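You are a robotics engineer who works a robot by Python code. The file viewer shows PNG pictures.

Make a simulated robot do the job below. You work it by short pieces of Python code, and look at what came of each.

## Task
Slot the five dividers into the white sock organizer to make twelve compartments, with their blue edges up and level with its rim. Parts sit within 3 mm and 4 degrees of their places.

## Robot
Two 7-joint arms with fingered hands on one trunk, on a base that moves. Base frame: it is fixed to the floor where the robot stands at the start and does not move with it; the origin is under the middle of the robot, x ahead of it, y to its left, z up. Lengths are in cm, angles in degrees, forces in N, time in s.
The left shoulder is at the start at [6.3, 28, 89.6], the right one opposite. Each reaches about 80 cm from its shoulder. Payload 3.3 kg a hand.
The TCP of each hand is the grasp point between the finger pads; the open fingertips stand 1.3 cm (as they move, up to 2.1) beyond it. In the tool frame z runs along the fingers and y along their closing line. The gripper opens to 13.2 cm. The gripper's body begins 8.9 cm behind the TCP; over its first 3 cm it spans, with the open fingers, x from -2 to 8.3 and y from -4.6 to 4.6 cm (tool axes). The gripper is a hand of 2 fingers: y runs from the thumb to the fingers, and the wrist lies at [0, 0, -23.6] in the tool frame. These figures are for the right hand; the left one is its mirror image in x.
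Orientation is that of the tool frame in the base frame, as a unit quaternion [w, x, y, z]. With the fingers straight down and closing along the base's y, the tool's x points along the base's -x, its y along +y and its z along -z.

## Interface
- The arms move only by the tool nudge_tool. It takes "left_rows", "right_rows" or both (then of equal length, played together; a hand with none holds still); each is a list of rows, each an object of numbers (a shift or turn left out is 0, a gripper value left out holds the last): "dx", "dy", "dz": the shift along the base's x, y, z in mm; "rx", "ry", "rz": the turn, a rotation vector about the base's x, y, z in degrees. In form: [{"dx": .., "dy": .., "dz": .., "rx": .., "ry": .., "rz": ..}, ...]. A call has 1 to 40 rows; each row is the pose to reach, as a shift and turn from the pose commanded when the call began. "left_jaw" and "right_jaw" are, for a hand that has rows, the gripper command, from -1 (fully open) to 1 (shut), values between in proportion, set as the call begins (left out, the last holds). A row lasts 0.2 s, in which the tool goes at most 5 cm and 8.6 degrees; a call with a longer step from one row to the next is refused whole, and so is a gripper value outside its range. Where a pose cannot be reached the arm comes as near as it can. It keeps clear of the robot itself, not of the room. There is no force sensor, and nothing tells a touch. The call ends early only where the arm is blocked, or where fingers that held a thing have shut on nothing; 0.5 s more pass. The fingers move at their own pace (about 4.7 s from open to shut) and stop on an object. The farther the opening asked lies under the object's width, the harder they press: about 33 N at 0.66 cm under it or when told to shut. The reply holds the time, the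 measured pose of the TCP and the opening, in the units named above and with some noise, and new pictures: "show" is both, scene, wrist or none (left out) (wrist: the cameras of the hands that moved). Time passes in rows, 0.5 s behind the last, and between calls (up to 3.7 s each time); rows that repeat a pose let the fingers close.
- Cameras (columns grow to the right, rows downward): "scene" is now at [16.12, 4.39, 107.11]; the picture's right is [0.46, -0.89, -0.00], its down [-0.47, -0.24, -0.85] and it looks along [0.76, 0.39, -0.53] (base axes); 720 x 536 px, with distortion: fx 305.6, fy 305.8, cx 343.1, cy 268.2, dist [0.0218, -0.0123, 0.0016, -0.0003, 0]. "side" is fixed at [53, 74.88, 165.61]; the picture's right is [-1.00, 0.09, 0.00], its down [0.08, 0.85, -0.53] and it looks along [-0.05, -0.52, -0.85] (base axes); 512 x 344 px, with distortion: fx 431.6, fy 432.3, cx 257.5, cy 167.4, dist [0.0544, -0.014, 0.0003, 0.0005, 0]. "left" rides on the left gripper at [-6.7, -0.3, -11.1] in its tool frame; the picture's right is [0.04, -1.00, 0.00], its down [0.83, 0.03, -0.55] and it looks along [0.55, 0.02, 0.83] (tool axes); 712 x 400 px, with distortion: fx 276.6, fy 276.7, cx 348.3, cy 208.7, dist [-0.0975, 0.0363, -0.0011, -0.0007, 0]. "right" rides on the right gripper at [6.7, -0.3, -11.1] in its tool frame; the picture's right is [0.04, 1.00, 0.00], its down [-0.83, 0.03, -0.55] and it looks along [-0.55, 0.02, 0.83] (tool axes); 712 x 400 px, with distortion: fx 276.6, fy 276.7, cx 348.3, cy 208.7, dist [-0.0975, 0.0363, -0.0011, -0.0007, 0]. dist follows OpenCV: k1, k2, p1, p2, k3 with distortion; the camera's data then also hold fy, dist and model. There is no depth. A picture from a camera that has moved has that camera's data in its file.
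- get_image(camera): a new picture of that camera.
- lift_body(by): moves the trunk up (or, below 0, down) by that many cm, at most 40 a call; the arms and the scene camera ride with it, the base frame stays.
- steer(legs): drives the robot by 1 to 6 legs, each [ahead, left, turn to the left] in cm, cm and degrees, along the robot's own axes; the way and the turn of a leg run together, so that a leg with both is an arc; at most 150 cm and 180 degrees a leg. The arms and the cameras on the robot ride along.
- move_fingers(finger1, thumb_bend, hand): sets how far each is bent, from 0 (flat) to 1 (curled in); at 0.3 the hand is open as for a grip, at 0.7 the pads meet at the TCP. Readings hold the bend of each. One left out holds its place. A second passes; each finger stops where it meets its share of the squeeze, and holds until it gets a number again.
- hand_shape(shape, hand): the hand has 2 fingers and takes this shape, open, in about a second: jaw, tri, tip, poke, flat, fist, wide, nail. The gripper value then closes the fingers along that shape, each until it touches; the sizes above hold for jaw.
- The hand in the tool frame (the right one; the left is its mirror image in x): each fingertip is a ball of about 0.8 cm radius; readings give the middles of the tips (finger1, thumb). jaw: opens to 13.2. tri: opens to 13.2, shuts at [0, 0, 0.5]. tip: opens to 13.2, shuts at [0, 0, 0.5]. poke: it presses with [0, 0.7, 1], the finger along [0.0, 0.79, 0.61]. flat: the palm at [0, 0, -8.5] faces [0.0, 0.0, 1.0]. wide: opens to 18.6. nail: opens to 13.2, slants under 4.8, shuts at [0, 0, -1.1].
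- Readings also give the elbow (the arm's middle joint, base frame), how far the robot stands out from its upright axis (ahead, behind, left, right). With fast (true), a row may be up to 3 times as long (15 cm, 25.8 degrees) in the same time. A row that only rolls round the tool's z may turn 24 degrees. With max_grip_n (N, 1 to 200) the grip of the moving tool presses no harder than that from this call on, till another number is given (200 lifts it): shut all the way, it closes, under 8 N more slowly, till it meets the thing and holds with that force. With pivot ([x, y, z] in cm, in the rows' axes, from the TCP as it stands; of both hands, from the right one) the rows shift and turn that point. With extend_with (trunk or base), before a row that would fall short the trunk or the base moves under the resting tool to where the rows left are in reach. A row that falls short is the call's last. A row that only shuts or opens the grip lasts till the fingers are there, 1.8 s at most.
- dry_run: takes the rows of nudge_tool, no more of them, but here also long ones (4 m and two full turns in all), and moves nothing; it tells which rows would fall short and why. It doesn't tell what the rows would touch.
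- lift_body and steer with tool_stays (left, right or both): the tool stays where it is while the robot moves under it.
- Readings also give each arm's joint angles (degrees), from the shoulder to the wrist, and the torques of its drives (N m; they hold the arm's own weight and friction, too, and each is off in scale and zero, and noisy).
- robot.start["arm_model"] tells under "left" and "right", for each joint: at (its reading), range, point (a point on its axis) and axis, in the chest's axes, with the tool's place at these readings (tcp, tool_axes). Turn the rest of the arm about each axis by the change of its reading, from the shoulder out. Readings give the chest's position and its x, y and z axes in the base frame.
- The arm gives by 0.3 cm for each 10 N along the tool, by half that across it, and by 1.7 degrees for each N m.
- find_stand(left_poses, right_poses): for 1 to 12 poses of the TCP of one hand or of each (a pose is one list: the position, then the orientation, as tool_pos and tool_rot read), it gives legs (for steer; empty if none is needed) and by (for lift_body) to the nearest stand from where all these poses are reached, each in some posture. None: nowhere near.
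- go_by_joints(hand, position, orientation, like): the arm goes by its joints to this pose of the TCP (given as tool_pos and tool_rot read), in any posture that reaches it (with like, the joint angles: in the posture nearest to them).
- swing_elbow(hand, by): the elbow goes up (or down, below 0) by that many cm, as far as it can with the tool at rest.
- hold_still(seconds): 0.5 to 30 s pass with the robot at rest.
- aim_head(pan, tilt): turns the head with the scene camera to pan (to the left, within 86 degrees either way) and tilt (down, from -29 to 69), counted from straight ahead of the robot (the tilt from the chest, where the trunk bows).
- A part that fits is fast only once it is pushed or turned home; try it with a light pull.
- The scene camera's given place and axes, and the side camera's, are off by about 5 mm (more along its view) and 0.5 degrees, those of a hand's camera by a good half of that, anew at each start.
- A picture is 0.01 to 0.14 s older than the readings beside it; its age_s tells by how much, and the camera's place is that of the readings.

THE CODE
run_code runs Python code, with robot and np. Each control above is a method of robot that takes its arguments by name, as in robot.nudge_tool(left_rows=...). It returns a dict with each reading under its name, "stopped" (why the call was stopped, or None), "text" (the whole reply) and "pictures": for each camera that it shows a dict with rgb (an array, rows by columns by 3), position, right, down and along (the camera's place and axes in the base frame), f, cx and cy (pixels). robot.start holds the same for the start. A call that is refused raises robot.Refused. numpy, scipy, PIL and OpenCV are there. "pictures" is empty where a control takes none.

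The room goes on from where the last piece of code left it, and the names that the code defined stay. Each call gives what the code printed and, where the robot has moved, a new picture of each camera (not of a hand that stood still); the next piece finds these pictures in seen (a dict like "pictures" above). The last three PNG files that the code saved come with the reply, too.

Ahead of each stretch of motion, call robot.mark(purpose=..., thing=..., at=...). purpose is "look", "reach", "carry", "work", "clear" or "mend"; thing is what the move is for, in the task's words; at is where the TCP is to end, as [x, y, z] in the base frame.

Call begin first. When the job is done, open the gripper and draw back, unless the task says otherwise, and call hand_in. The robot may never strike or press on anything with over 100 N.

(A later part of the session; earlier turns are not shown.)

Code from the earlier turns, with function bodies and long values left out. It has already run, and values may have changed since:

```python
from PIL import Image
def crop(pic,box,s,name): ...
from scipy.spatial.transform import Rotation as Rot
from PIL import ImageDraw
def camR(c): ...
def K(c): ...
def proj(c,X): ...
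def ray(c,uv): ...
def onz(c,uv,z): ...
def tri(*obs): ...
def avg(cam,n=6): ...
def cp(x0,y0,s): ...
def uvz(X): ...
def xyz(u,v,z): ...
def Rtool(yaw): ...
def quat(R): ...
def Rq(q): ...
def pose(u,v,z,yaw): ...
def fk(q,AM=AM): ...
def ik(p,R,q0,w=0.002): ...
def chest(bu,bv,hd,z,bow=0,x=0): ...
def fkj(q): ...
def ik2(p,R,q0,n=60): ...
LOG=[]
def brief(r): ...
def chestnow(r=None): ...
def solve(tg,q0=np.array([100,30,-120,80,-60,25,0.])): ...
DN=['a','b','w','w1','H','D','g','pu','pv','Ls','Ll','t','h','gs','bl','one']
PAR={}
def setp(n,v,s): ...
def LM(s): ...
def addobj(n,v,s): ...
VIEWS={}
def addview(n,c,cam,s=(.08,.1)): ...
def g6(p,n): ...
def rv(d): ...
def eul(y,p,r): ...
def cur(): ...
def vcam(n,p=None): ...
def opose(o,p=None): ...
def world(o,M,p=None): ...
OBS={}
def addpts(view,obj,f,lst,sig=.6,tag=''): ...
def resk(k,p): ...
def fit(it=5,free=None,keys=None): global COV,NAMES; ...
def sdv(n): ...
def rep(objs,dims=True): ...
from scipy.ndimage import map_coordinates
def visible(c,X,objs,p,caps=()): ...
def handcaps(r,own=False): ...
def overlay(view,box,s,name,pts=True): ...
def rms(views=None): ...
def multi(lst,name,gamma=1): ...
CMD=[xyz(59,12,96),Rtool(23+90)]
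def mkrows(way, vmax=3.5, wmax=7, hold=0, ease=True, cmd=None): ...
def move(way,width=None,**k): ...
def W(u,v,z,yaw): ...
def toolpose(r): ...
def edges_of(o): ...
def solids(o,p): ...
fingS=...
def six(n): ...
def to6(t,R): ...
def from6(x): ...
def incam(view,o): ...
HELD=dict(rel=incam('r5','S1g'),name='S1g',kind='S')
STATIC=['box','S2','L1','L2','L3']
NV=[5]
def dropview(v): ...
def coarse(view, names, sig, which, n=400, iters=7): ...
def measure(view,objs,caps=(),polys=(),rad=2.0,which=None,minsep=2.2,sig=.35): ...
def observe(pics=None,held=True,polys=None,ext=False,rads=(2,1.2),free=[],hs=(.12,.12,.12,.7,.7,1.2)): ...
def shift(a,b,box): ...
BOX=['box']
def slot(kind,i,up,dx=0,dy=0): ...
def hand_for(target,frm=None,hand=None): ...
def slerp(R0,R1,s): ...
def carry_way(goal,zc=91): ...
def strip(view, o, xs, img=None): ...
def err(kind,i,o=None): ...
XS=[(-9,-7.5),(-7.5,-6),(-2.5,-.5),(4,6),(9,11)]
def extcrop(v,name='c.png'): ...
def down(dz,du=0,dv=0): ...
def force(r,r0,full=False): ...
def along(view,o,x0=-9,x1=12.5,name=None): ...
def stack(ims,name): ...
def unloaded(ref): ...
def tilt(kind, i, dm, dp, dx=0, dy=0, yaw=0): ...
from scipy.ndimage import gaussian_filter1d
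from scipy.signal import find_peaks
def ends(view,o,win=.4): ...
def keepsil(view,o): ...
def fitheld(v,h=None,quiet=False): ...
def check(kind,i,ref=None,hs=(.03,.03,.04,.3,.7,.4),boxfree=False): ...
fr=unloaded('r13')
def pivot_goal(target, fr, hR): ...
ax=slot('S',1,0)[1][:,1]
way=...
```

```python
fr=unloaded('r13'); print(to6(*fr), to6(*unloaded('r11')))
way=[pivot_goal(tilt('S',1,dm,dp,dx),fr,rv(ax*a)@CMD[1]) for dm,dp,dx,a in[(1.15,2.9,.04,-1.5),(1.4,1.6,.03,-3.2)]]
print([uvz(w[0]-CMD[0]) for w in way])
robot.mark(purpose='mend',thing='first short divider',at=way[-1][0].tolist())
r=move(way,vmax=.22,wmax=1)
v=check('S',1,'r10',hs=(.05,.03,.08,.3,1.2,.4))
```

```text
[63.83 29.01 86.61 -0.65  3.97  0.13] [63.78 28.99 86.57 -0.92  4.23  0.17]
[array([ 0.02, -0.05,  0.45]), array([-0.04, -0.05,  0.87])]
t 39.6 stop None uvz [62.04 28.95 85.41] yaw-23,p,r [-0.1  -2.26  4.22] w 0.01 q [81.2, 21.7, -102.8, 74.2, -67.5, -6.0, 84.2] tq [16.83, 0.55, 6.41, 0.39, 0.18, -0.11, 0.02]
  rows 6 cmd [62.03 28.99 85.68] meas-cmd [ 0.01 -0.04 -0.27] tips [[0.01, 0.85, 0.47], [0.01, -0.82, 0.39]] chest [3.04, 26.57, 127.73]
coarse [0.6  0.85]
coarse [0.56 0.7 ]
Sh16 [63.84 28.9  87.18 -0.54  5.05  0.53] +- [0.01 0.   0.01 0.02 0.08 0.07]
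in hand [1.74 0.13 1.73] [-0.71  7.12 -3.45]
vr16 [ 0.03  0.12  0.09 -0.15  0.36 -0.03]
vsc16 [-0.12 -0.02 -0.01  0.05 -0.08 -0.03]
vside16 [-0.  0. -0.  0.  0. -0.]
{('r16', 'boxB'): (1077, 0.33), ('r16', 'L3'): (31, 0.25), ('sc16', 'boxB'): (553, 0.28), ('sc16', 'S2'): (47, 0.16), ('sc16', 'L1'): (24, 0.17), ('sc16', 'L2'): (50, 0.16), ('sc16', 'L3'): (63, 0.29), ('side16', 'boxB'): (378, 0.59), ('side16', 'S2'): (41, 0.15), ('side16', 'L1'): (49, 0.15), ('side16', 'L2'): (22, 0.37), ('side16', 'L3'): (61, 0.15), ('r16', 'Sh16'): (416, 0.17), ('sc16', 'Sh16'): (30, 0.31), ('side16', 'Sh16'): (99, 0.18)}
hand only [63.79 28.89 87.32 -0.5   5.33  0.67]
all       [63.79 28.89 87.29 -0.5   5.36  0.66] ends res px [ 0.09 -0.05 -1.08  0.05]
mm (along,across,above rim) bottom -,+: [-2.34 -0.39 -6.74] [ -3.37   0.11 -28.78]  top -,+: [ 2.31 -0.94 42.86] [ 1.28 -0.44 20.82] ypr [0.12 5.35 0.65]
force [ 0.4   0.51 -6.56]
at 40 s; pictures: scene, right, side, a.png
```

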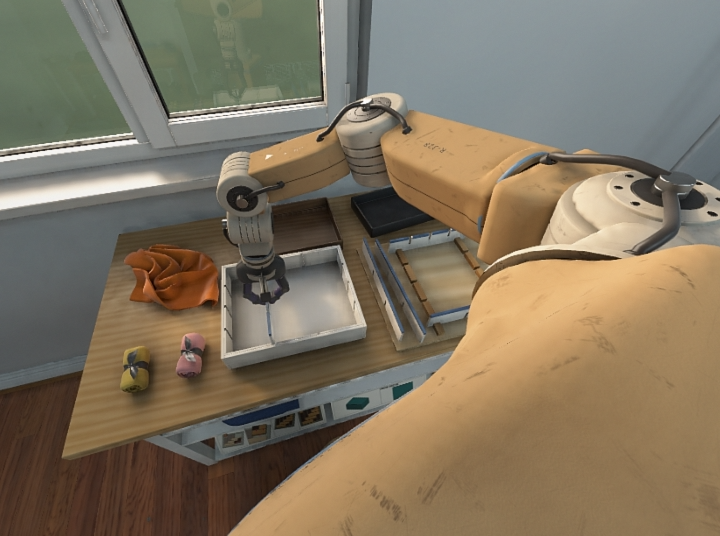

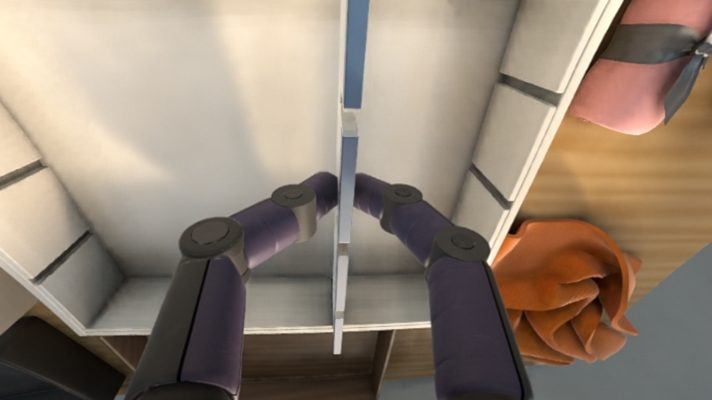

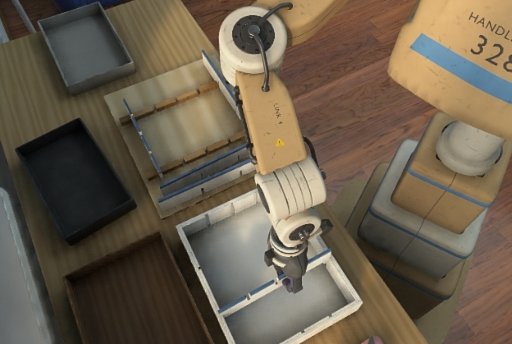

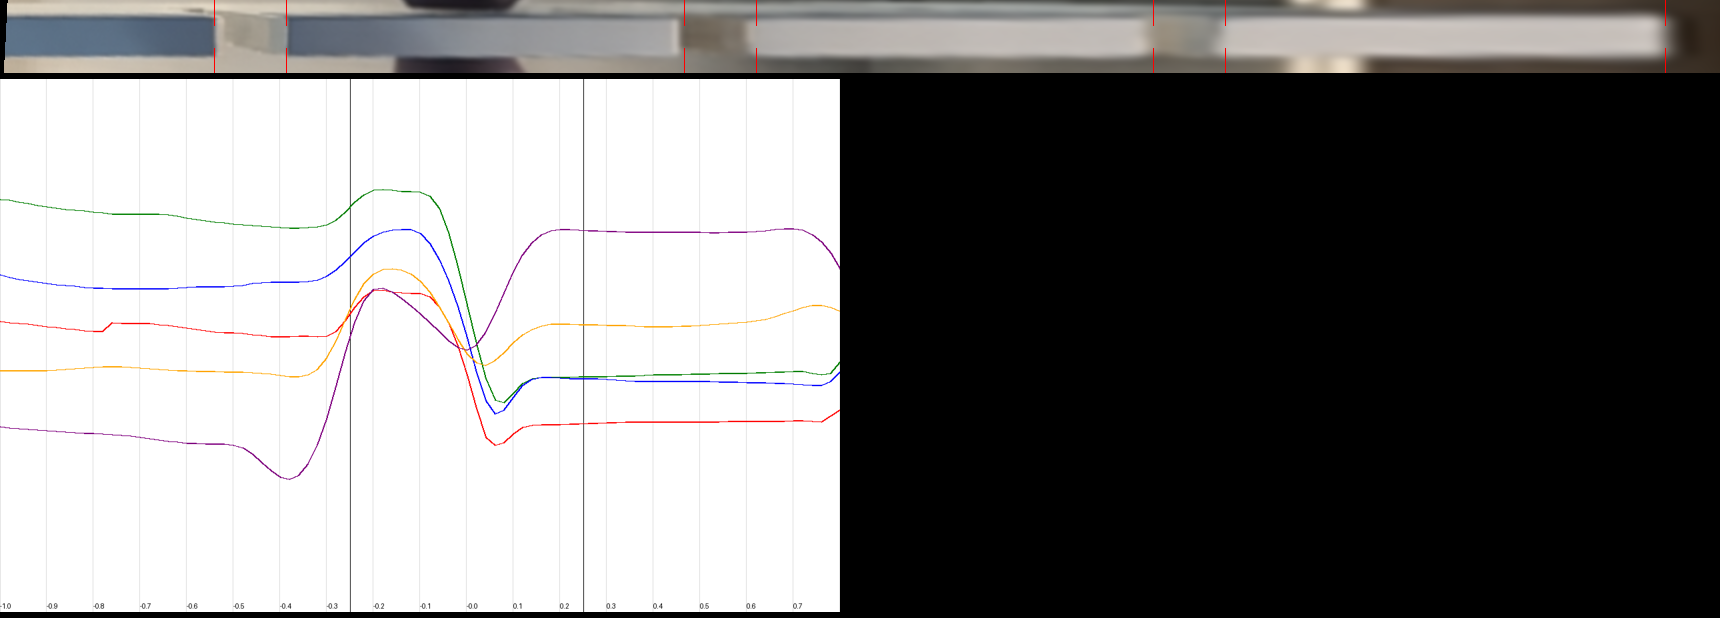

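```python
t0_,R0_=slot('S',1,0)
tipv=np.array([0,0,.4])
w1=(CMD[0]+xyz(0,0,-.5),CMD[1])
loc=(w1[0]+w1[1]@tipv-t0_)@R0_; print(loc)
hR=rv(ax*4.2)@CMD[1]
w2=(t0_+R0_@[-8.55,loc[1],1.8]-hR@tipv,hR)
robot.mark(purpose='mend',thing='first short divider',at=w2[0].tolist())
r=move([w1],vmax=.3,width=1.6,hold=1); print(force(r,VIEWS['r10']['r']))
r=move([w2],vmax=2.5)
fing16=[[(112,400),(150,262),(150,230),(205,212),(245,185),(305,165),(330,182),(322,208),(295,242),(236,275),(240,400)],[(435,400),(436,272),(395,226),(356,202),(360,175),(382,168),(445,186),(478,220),(519,246),(544,400)]]
P17={k:avg(k,4) for k in ['right','scene','side']}
```

```text
[-1.56  0.04  0.68]
t 40.6 stop None uvz [62.17 28.93 85.19] yaw-23,p,r [-0.1  -2.26  4.22] w 1.71 q [80.8, 21.5, -102.9, 73.4, -67.1, -6.0, 83.6] tq [14.11, 0.54, 4.61, 0.43, 0.14, -0.1, 0.05]
  rows 3 cmd [62.03 28.99 85.18] meas-cmd [ 0.13 -0.06  0.01] tips [[0.03, 1.63, 0.48], [-0.01, -1.57, 0.38]] chest [3.0, 26.53, 127.74]
[0.16 0.08 1.07]
t 42.0 stop None uvz [55.13 28.91 86.25] yaw-23,p,r [-0.05  2.03  4.39] w 1.71 q [79.9, 22.9, -100.4, 88.2, -70.5, -8.1, 96.2] tq [13.48, 0.51, 5.23, 1.01, 0.1, 0.11, -0.03]
  rows 5 cmd [55.08 29.06 86.3 ] meas-cmd [ 0.05 -0.16 -0.05] tips [[0.03, 1.63, 0.48], [-0.04, -1.66, 0.5]] chest [2.98, 26.56, 127.89]
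at 42 s; pictures: scene, right, side
```

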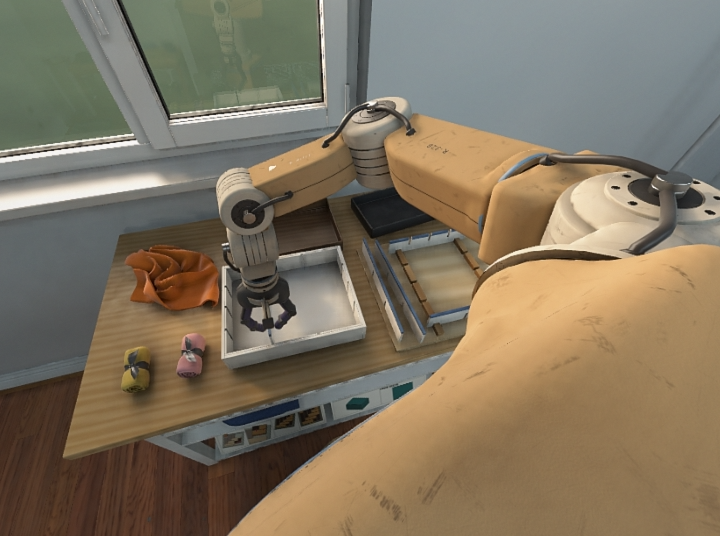

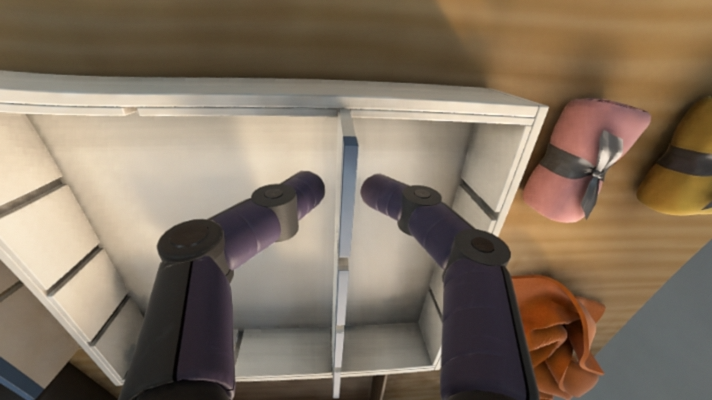

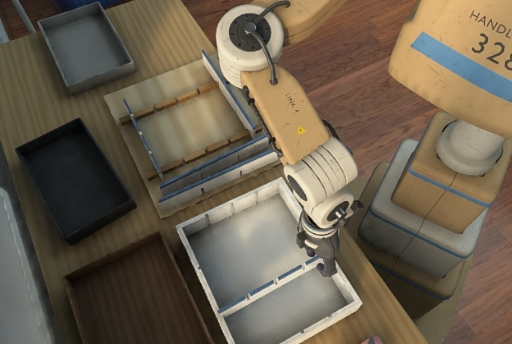

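```python
def newbox():
    n=f'box{NV[0]+1}'; addobj(n,g6(cur(),BOX[0]),[.5,.5,.005,1,.005,.005]); STATIC[STATIC.index(BOX[0])]=n; BOX[0]=n
newbox()
addobj('Sw',[63.88,28.94,87.03,-.65,4.46,.3],[1,1,1,3,5,3]); STATIC.append('Sw')
v=observe(P17,held=False,polys=fing16,ext=True,rads=(2.5,2,1.5,1.2),free=six(BOX[0])+six('Sw'))
rep([BOX[0],'Sw'],False); err('S',1,'Sw'); STATIC.remove('Sw')
overlay(v,(0,60,600,400),3,'a.png'); multi([(P17['right'],(315,85,385,160),12),(P17['right'],(100,85,170,135),12)],'b.png')
```

```text
coarse [0.65 0.76]
vr17 [-0.03 -0.02  0.12  0.16 -0.01 -0.06]
vsc17 [ 0.05  0.08  0.08 -0.01  0.01 -0.01]
vside17 [-0.  0. -0.  0.  0.  0.]
{('r17', 'box17'): (1995, 0.44), ('r17', 'L3'): (135, 0.15), ('r17', 'Sw'): (310, 0.29), ('sc17', 'box17'): (543, 0.16), ('sc17', 'S2'): (47, 0.15), ('sc17', 'L1'): (23, 0.16), ('sc17', 'L2'): (47, 0.16), ('sc17', 'L3'): (61, 0.13), ('sc17', 'Sw'): (2, 0.3), ('side17', 'box17'): (426, 0.16), ('side17', 'S2'): (42, 0.15), ('side17', 'L1'): (52, 0.15), ('side17', 'L2'): (41, 0.3), ('side17', 'L3'): (77, 0.15), ('side17', 'Sw'): (131, 0.14)}
box17 [63.54 24.05 84.1  -0.5   0.01  0.01] +- [0.01 0.01 0.   0.02 0.   0.  ]
Sw [63.82 28.88 87.11 -0.53  4.78  0.39] +- [0.01 0.01 0.01 0.03 0.08 0.09]
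mm (along,across,above rim) bottom -,+: [-1.44  0.54 -9.77] [ -2.26   0.4  -29.41]  top -,+: [ 2.7   0.21 39.88] [ 1.88  0.08 20.23] ypr [-0.03  4.77  0.37]
at 42 s; pictures: a.png, b.png
```

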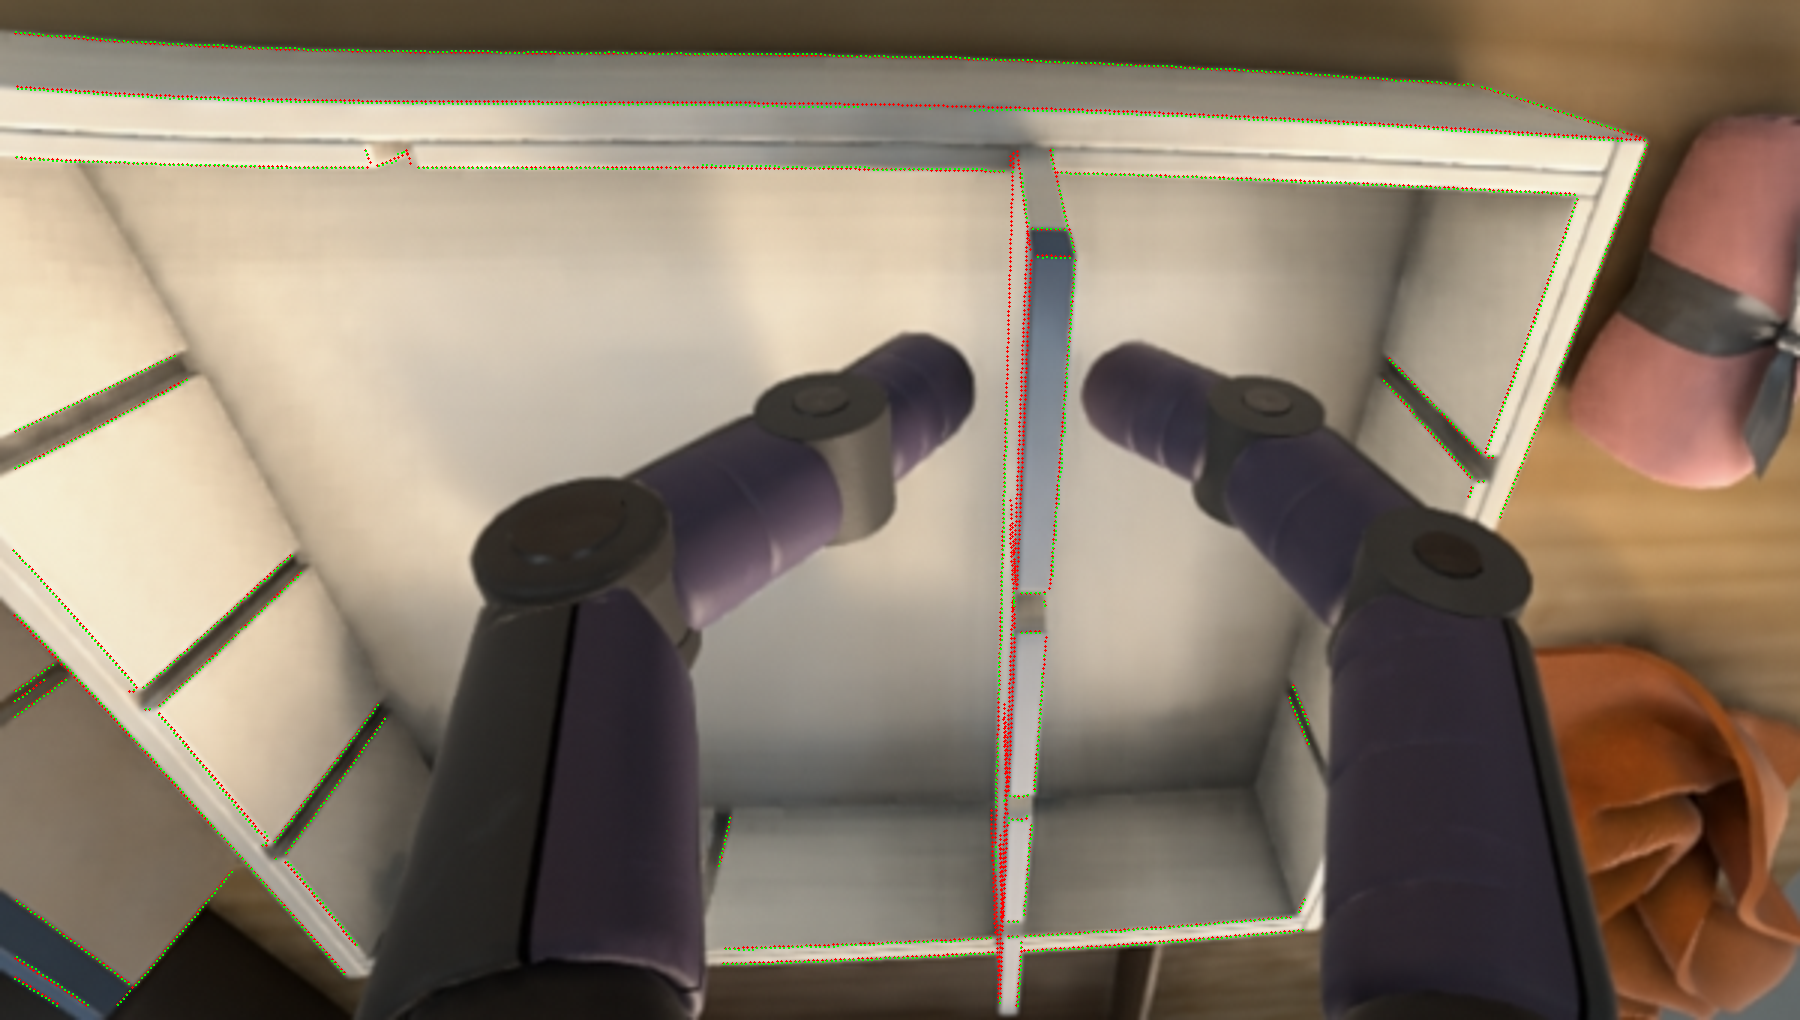

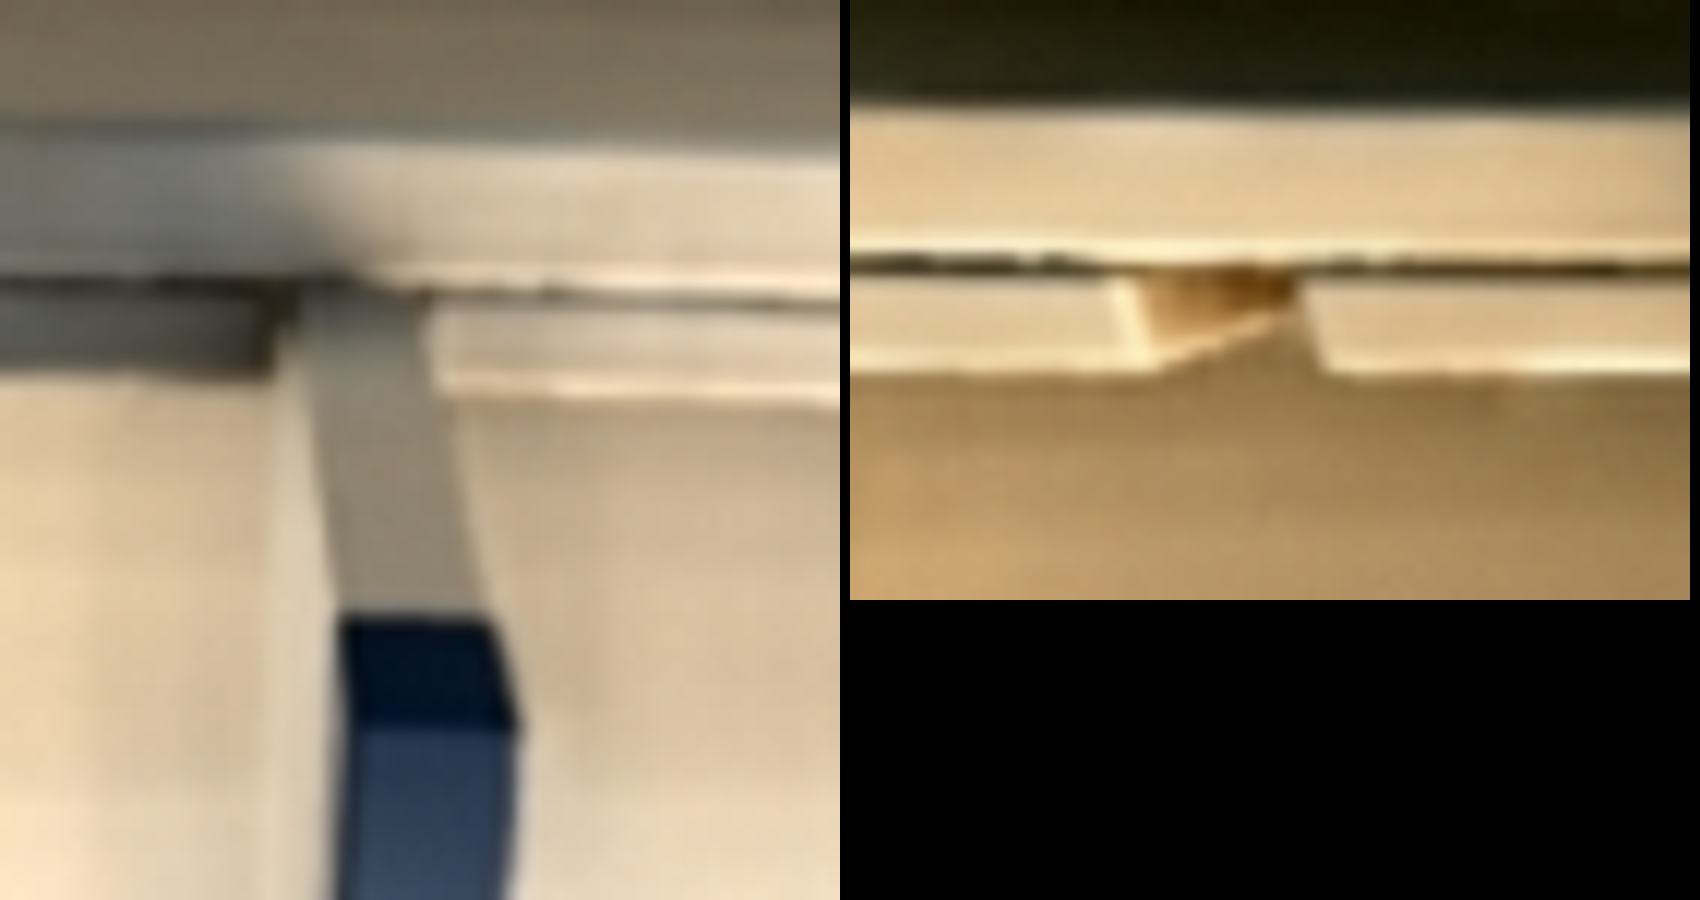

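```python
fr=opose('Sw'); HELD.update(rel=incam('r17','Sw'),name='Sw')
r=move([tuple(CMD)],width=0,max_grip_n=22); print(force(r,VIEWS['r17']['r']))
ax=slot('S',1,0)[1][:,1]
way=[pivot_goal(tilt('S',1,dm,dp,dx,.02),fr,rv(ax*a)@CMD[1]) for dm,dp,dx,a in[(1.4,2.94,-.05,-.5),(2.7,3.1,-.03,-3)]]
print([uvz(w[0]-CMD[0]) for w in way])
robot.mark(purpose='work',thing='first short divider',at=(way[-1][0]-[0,0,2.2]).tolist())
r=move(way,vmax=.3,wmax=1); print(force(r,VIEWS['r17']['r']))
def lookdiv(kind,i,guess,polys=None,sig=(.05,.03,.15,.1,1.2,.4),ends_=False):
    # divider fitted in the organizer from a guess; organizer free
    newbox(); pics={k:avg(k,4) for k in ['right','scene','side']}; c=pics['right']; VIEWS['tmp']=dict(c=c,cam='right',R=camR(c)); addobj('vtmp',[0]*6,[1]*6)
    h=f'{kind}d{NV[0]+1}'; addobj(h,to6(*guess),[1,1,1,3,5,3]); HELD.update(rel=incam('tmp',h),kind=kind); del VIEWS['tmp']
    v=observe(pics,held=False,polys=(polys or fingS)+[[(325,0),(372,0),(352,400),(325,400)]],ext=True,rads=(2,1.5,1.2),free=six(BOX[0])); n=v[1:]
    VIEWS[v]['args']['polys']=polys or fingS; ws=[v,'sc'+n,'side'+n]
    def ms(w,rad,which): a=VIEWS[w]['args'];measure(w,STATIC+[h],a['caps'],a['polys'],rad,which)
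    ms(ws[2],1,[]); coarse(ws[2],[h+'.2',h+'.4'],[sig[2]*2,sig[4]],[h],n=150)
    ms(v,1,[]); print('coarse',coarse(v,six(h),sig,[h]))
    for rad in(2,1.5,1.2):
        for w in ws: ms(w,min(rad,1.5) if w!=v else rad,[h])
        fit(3,six(h),[k for k in OBS if k[1]==h])
    HELD.update(rel=incam(v,h),name=h); print('box',g6(cur(),BOX[0])); print({k:round(float(np.median(np.abs(resk(k,cur())*OBS[k][5]))*1.48),2) for k in OBS if k[1]==h}); err(kind,i)
    return v
v=lookdiv('S',1,tilt('S',1,2.6,3.3)); overlay(v,(250,60,450,400),4,'a.png'); along(v,HELD['name'],-12.2,8).save('b.png')
```

```text
t 43.9 stop None uvz [55.13 28.94 86.2 ] yaw-23,p,r [-0.06  2.06  4.28] w 0.25 q [79.9, 22.8, -100.4, 88.0, -70.5, -8.0, 96.1] tq [15.19, -1.42, 6.63, 0.75, 0.61, 0.21, -0.05]
  rows 1 cmd [55.08 29.06 86.3 ] meas-cmd [ 0.05 -0.12 -0.1 ] tips [[-0.04, 0.84, 0.39], [0.0, -0.69, 0.32]] chest [3.03, 26.58, 127.88]
[ 0.3  -1.44 -3.57]
[array([-0.08, -0.01, -0.36]), array([-0.15, -0.01, -1.5 ])]
t 45.8 stop None uvz [55.02 29.16 85.56] yaw-23,p,r [-0.17 -1.11  4.34] w 0.38 q [79.0, 21.8, -101.1, 89.0, -70.1, -12.0, 97.9] tq [7.76, -1.13, 2.8, -0.14, 1.55, -0.11, -0.04]
  rows 8 cmd [54.93 29.05 84.8 ] meas-cmd [0.09 0.11 0.76] tips [[-0.04, 0.84, 0.39], [-0.01, -0.72, 0.32]] chest [2.87, 26.48, 128.02]
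[-0.87 -6.56 20.51]
coarse [0.64 0.8 ]
vr18 [-0.11 -0.    0.04  0.02 -0.1  -0.15]
vsc18 [ 0.01  0.04  0.01  0.01 -0.01 -0.  ]
vside18 [ 0.  0.  0.  0. -0.  0.]
{('r18', 'box18'): (1835, 0.31), ('r18', 'L3'): (134, 0.15), ('sc18', 'box18'): (514, 0.15), ('sc18', 'S2'): (46, 0.15), ('sc18', 'L1'): (25, 0.15), ('sc18', 'L2'): (51, 0.15), ('sc18', 'L3'): (60, 0.15), ('side18', 'box18'): (459, 0.15), ('side18', 'S2'): (42, 0.15), ('side18', 'L1'): (52, 0.15), ('side18', 'L2'): (42, 0.3), ('side18', 'L3'): (82, 0.15)}
coarse (np.float64(0.29823306158105856), np.float64(0.45068907005178016))
box [63.5  24.11 84.1  -0.63  0.01  0.01]
{('r18', 'Sd18', 'e'): 0.4, ('side18', 'Sd18', 'e'): 0.33}
mm (along,across,above rim) bottom -,+: [  1.3   -2.75 -27.68] [  1.29  -1.05 -29.17]  top -,+: [ 1.61 -2.36 22.14] [ 1.6  -0.66 20.65] ypr [ 0.41  0.36 -0.45]
at 46 s; pictures: scene, right, side, a.png, b.png
```

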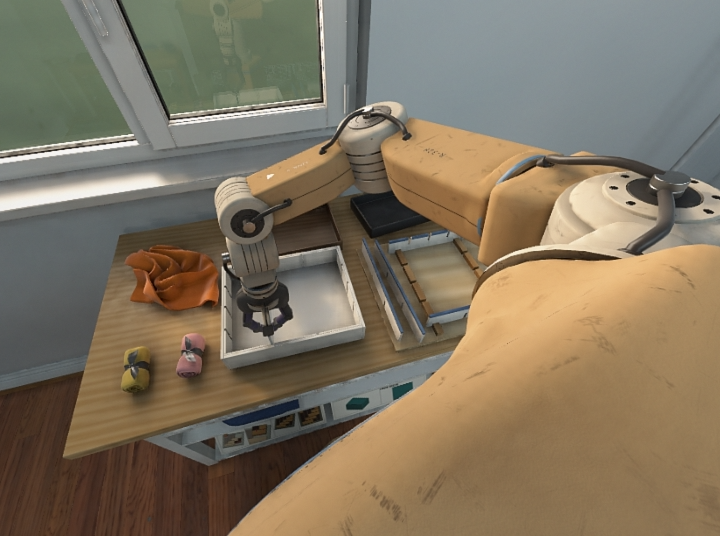

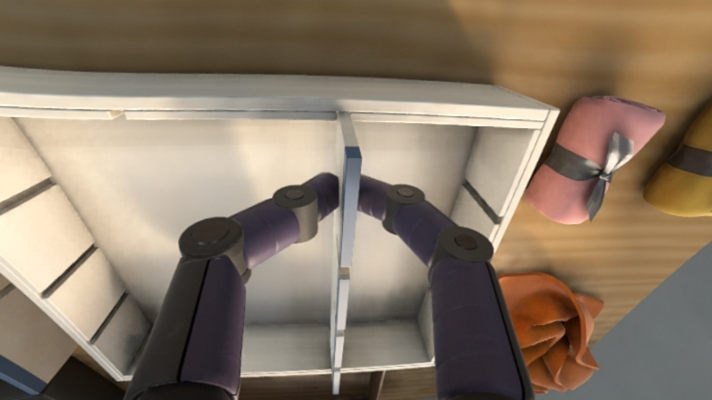

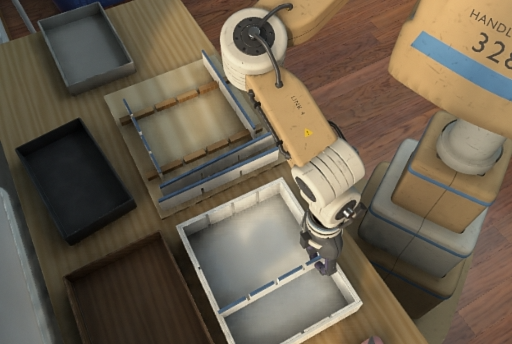

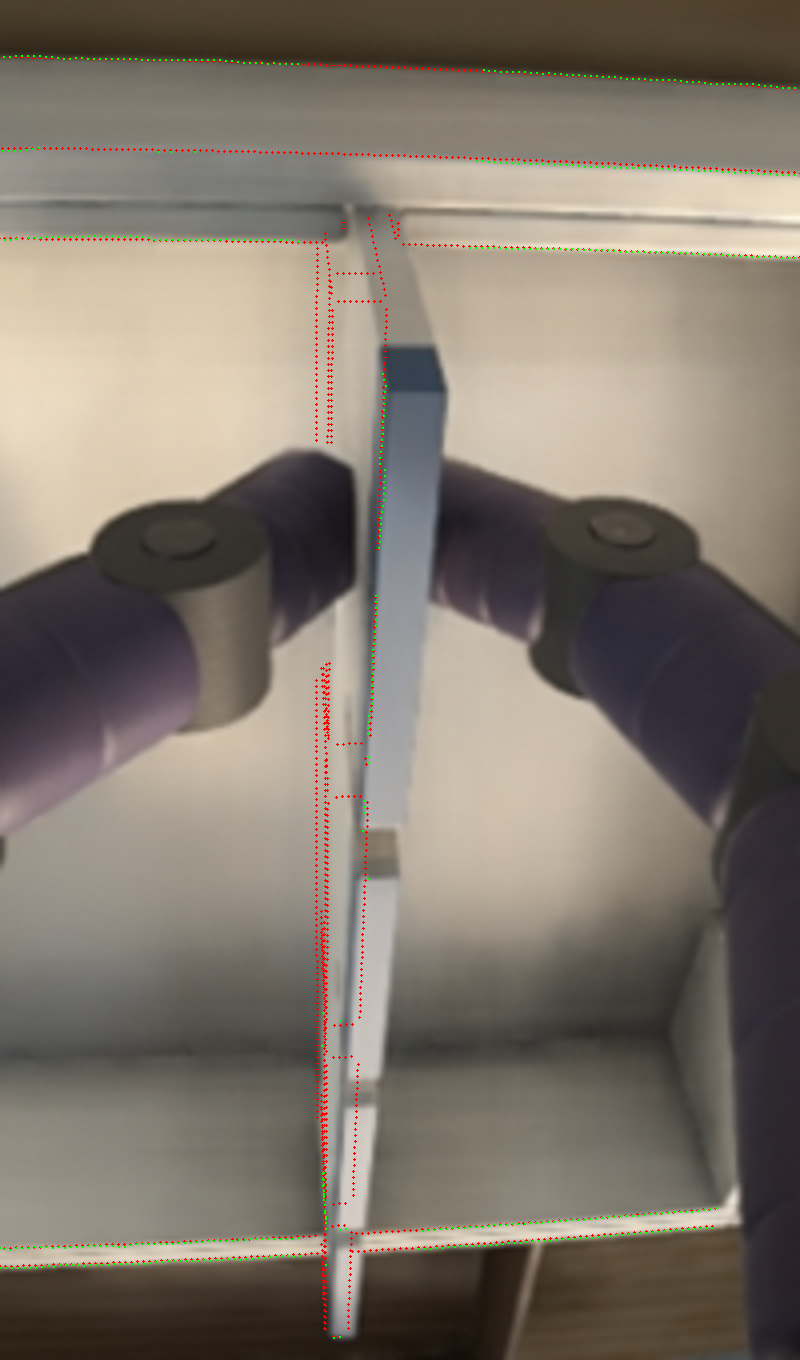

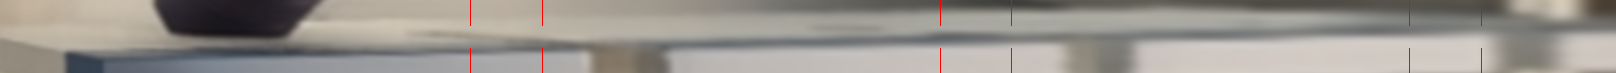

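```python
def face(view,o,x0,x1,z0=-5.5,z1=.5,s=110):
    p=cur();c=vcam(view);t,R=opose(o);y=np.sign(((c['position']-t)@R)[1])*p['t']/2
    xs=np.arange(x0,x1,1/s);zs=np.arange(z1,z0,-1/s);G=np.stack(np.meshgrid(xs,zs),-1).reshape(-1,2)
    uv=proj(c,np.c_[G[:,0],np.full(len(G),y),G[:,1]]@R.T+t)
    a=np.stack([map_coordinates(np.asarray(c['rgb'],float)[...,k],[uv[:,1],uv[:,0]],order=3).reshape(len(zs),-1) for k in range(3)],-1)
    a=(a-a.min())/(a.max()-a.min())*255; im=Image.fromarray(a.astype(np.uint8));d=ImageDraw.Draw(im);l=p['Ls'] if o[0]=='S' else p['Ll']
    for z in np.arange(0,5,.5):
        for x in(l,-l): d.ellipse([(x-x0)*s-2,(z1+p['h']-z)*s-2,(x-x0)*s+2,(z1+p['h']-z)*s+2],fill='red')
    return im
def side_by(ims,name):
    o=Image.new('RGB',(sum(i.width+6 for i in ims),max(i.height for i in ims)));x=0
    for i in ims:o.paste(i,(x,0));x+=i.width+6
    o.save(name)
side_by([face('sc0','L1',13,15.6),face('r5','S2',10.2,12.8),face('r7','S2',10.2,12.8),face('r4','L2',-15.6,-13),face('r8','L3',13,15.6),face('r0','L1',-15.6,-13)],'a.png')
for k in [k for k in OBS if k[1]=='Sd18']: del OBS[k]
v=lookdiv('S',1,tilt('S',1,1.0,2.95,0,.03),sig=(.03,.02,.04,.1,.3,.4)); overlay(v,(250,60,450,400),4,'b.png')
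```

```text
coarse [0.74 0.81]
vr19 [-0.11 -0.    0.04  0.03 -0.1  -0.15]
vsc19 [ 0.01  0.05  0.01  0.01 -0.01 -0.  ]
vside19 [ 0.  0.  0.  0. -0.  0.]
{('r19', 'box19'): (1839, 0.31), ('r19', 'L3'): (134, 0.17), ('sc19', 'box19'): (512, 0.15), ('sc19', 'S2'): (46, 0.15), ('sc19', 'L1'): (25, 0.15), ('sc19', 'L2'): (51, 0.14), ('sc19', 'L3'): (60, 0.14), ('side19', 'box19'): (460, 0.15), ('side19', 'S2'): (42, 0.15), ('side19', 'L1'): (52, 0.15), ('side19', 'L2'): (42, 0.3), ('side19', 'L3'): (82, 0.15)}
coarse (np.float64(0.5772934829697159), np.float64(0.7085845928970906))
box [63.5  24.11 84.1  -0.63  0.01  0.01]
{('r19', 'Sd19', 'e'): 0.28, ('side19', 'Sd19', 'e'): 0.15}
mm (along,across,above rim) bottom -,+: [ -1.14   0.37 -10.51] [ -1.87  -0.46 -29.06]  top -,+: [ 2.77  1.41 39.15] [ 2.04  0.58 20.59] ypr [-0.2   4.5  -1.21]
at 46 s; pictures: a.png, b.png
```

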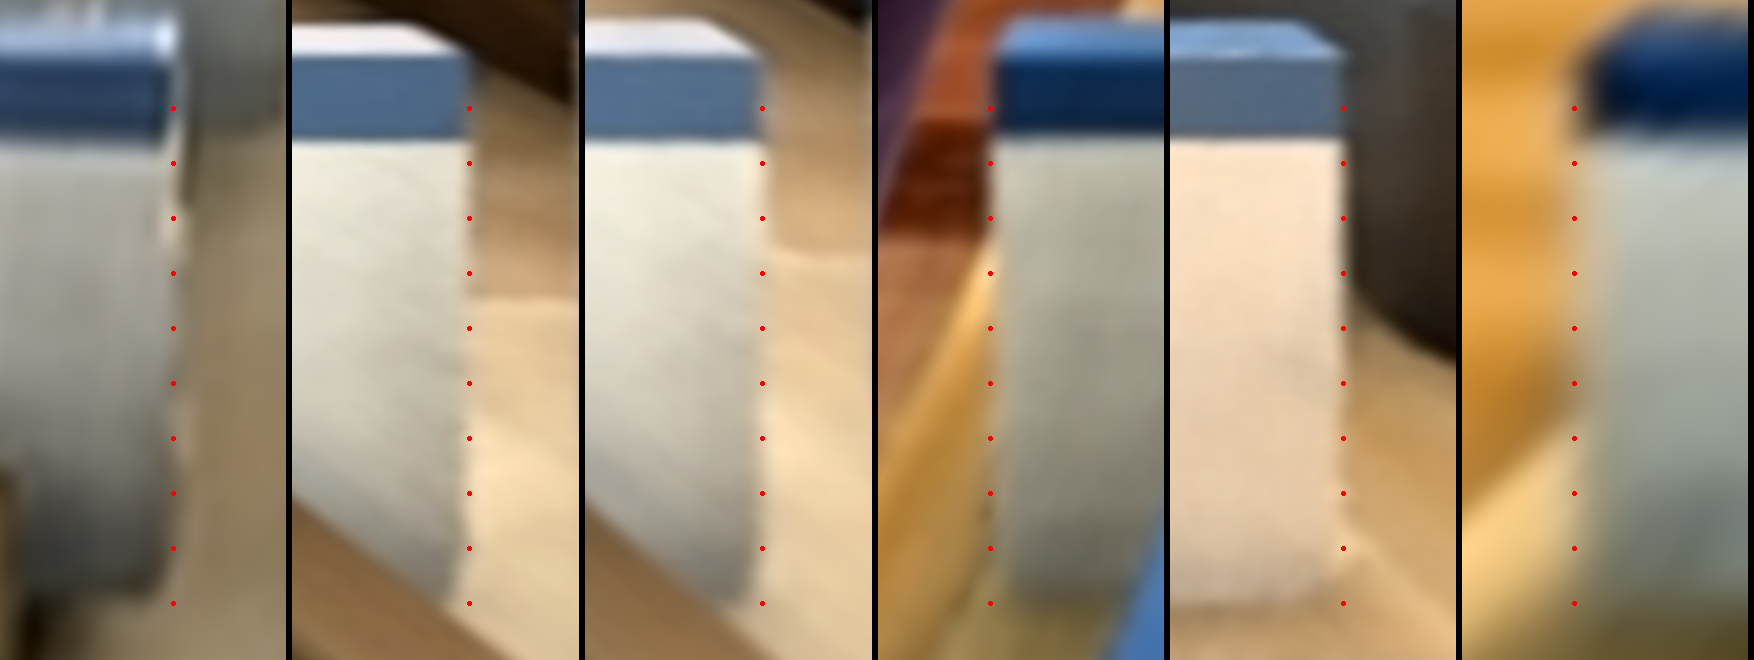

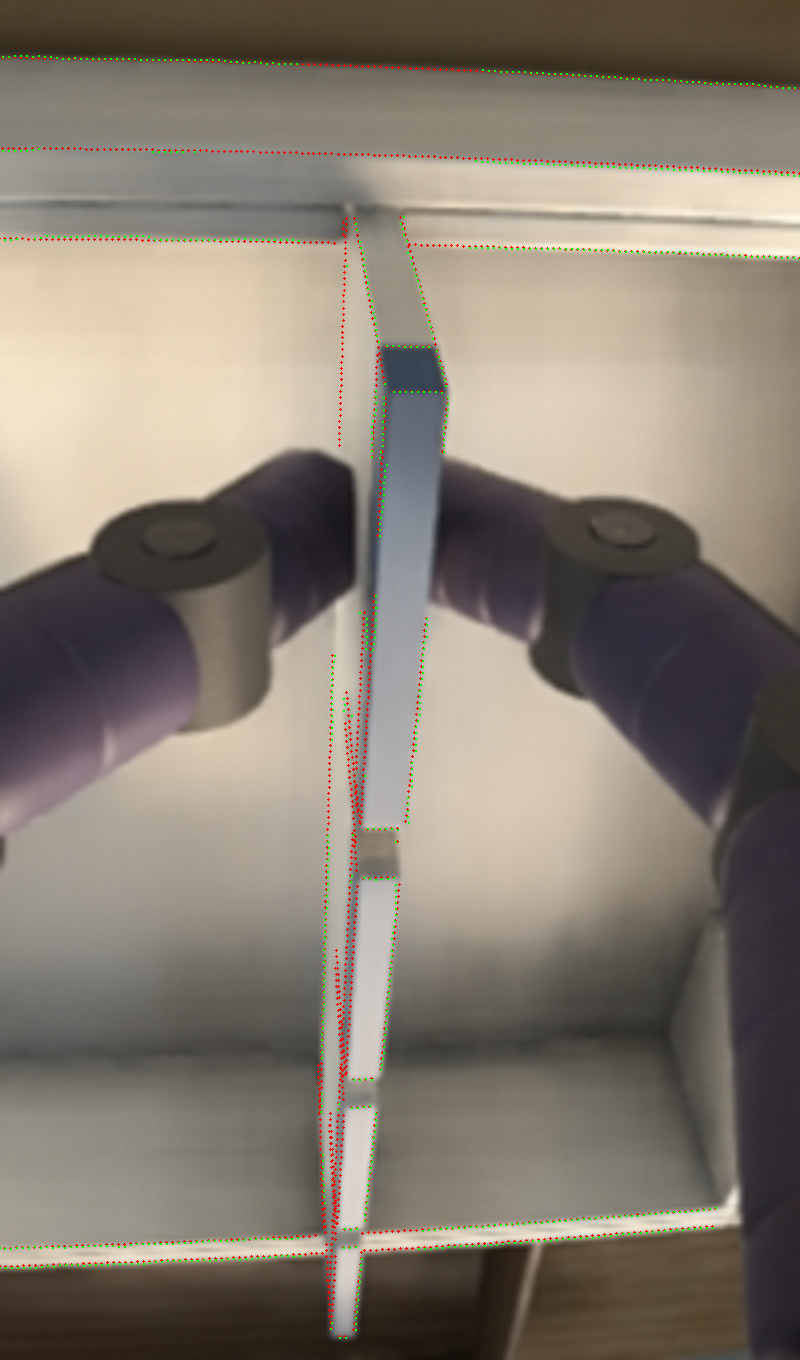

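```python
print(shift(VIEWS['r18']['c'],VIEWS['r19']['c'],(0,60,200,200)))
robot.mark(purpose='mend',thing='first short divider',at=down(0,0,-.15)[0].tolist())
r=move([down(0,.02,-.15)],vmax=.08,hold=6); print(force(r,VIEWS['r17']['r']))
```

```text
(1.0, array([-0.  , -0.01], dtype=float32))
t 47.5 stop None uvz [55.01 29.13 85.54] yaw-23,p,r [-0.17 -1.02  4.47] w 0.33 q [79.0, 22.0, -101.1, 89.4, -70.1, -12.3, 98.1] tq [7.88, -1.61, 2.78, 0.73, 0.97, 0.5, -0.04]
  rows 8 cmd [54.95 28.9  84.8 ] meas-cmd [0.05 0.23 0.74] tips [[-0.04, 0.84, 0.39], [-0.01, -0.72, 0.32]] chest [2.88, 26.52, 127.93]
[ 1.55 -4.02 16.56]
at 48 s; pictures: scene, side
```

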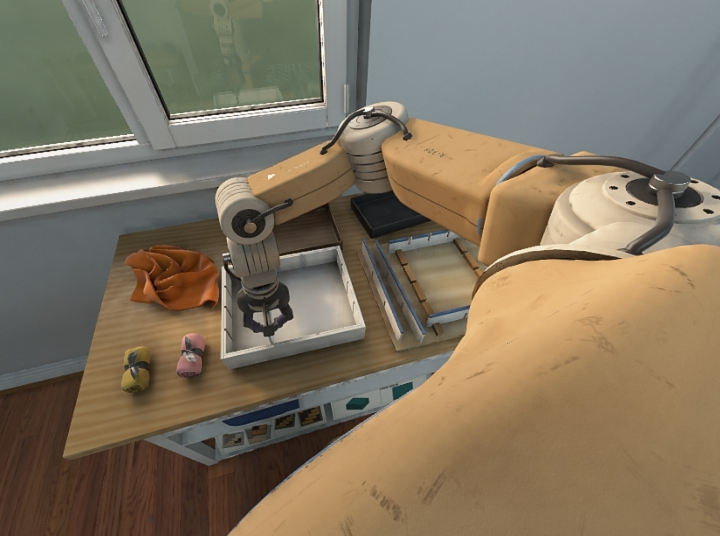

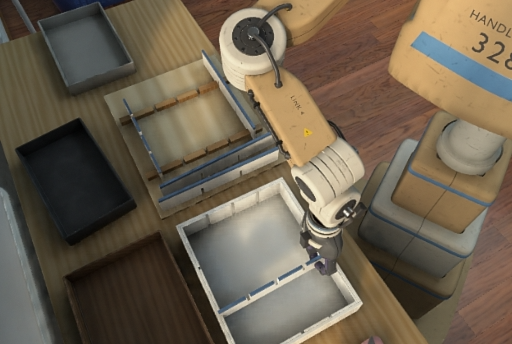

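```python
v=lookdiv('S',1,tilt('S',1,1.07,2.92,0,.03),sig=(.03,.02,.04,.1,.3,.4)); overlay(v,(250,60,450,400),4,'b.png')
multi([(VIEWS[w]['c'],(320,95,375,170),10) for w in('r17','r19',v)],'a.png')
multi([(VIEWS[w]['c'],(310,310,365,400),10) for w in('r17','r19',v)],'c.png')
for r_ in LOG[-12:]: print(r_['time'],r_['right_joint torques'])
```

```text
coarse [0.74 0.81]
vr20 [-0.11  0.    0.05  0.01 -0.12 -0.14]
vsc20 [ 0.05  0.03  0.02  0.01  0.02 -0.  ]
vside20 [0. 0. 0. 0. 0. 0.]
{('r20', 'box20'): (1852, 0.31), ('r20', 'L3'): (131, 0.15), ('sc20', 'box20'): (506, 0.15), ('sc20', 'S2'): (46, 0.15), ('sc20', 'L1'): (24, 0.15), ('sc20', 'L2'): (47, 0.15), ('sc20', 'L3'): (60, 0.14), ('side20', 'box20'): (453, 0.15), ('side20', 'S2'): (42, 0.15), ('side20', 'L1'): (52, 0.15), ('side20', 'L2'): (42, 0.22), ('side20', 'L3'): (81, 0.15)}
coarse (np.float64(0.5859268409057896), np.float64(0.7150419861577749))
box [63.49 24.11 84.1  -0.63  0.01  0.01]
{('r20', 'Sd20', 'e'): 0.29, ('side20', 'Sd20', 'e'): 0.15}
mm (along,across,above rim) bottom -,+: [ -1.23   0.45 -10.39] [ -1.98  -0.29 -29.17]  top -,+: [ 2.73  1.15 39.27] [ 1.98  0.41 20.49] ypr [-0.18  4.56 -0.82]
29.3 [14.49, 0.37, 5.01, 0.08, 0.19, -0.11, 0.01]
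30.9 [14.37, -0.09, 4.77, 0.06, 0.19, -0.15, -0.03]
32.6 [12.64, 0.86, 2.97, -1.71, 0.52, -1.04, -0.06]
34.4 [15.04, -0.27, 4.95, 0.05, 0.1, 0.11, -0.02]
36.3 [9.81, -0.87, 2.99, 1.12, -0.29, 0.81, 0.01]
38.1 [9.69, 0.01, 2.61, 0.29, 0.31, 0.0, -0.02]
39.6 [16.83, 0.55, 6.41, 0.39, 0.18, -0.11, 0.02]
40.6 [14.11, 0.54, 4.61, 0.43, 0.14, -0.1, 0.05]
42.0 [13.48, 0.51, 5.23, 1.01, 0.1, 0.11, -0.03]
43.9 [15.19, -1.42, 6.63, 0.75, 0.61, 0.21, -0.05]
45.8 [7.76, -1.13, 2.8, -0.14, 1.55, -0.11, -0.04]
47.5 [7.88, -1.61, 2.78, 0.73, 0.97, 0.5, -0.04]
at 48 s; pictures: b.png, a.png, c.png
```

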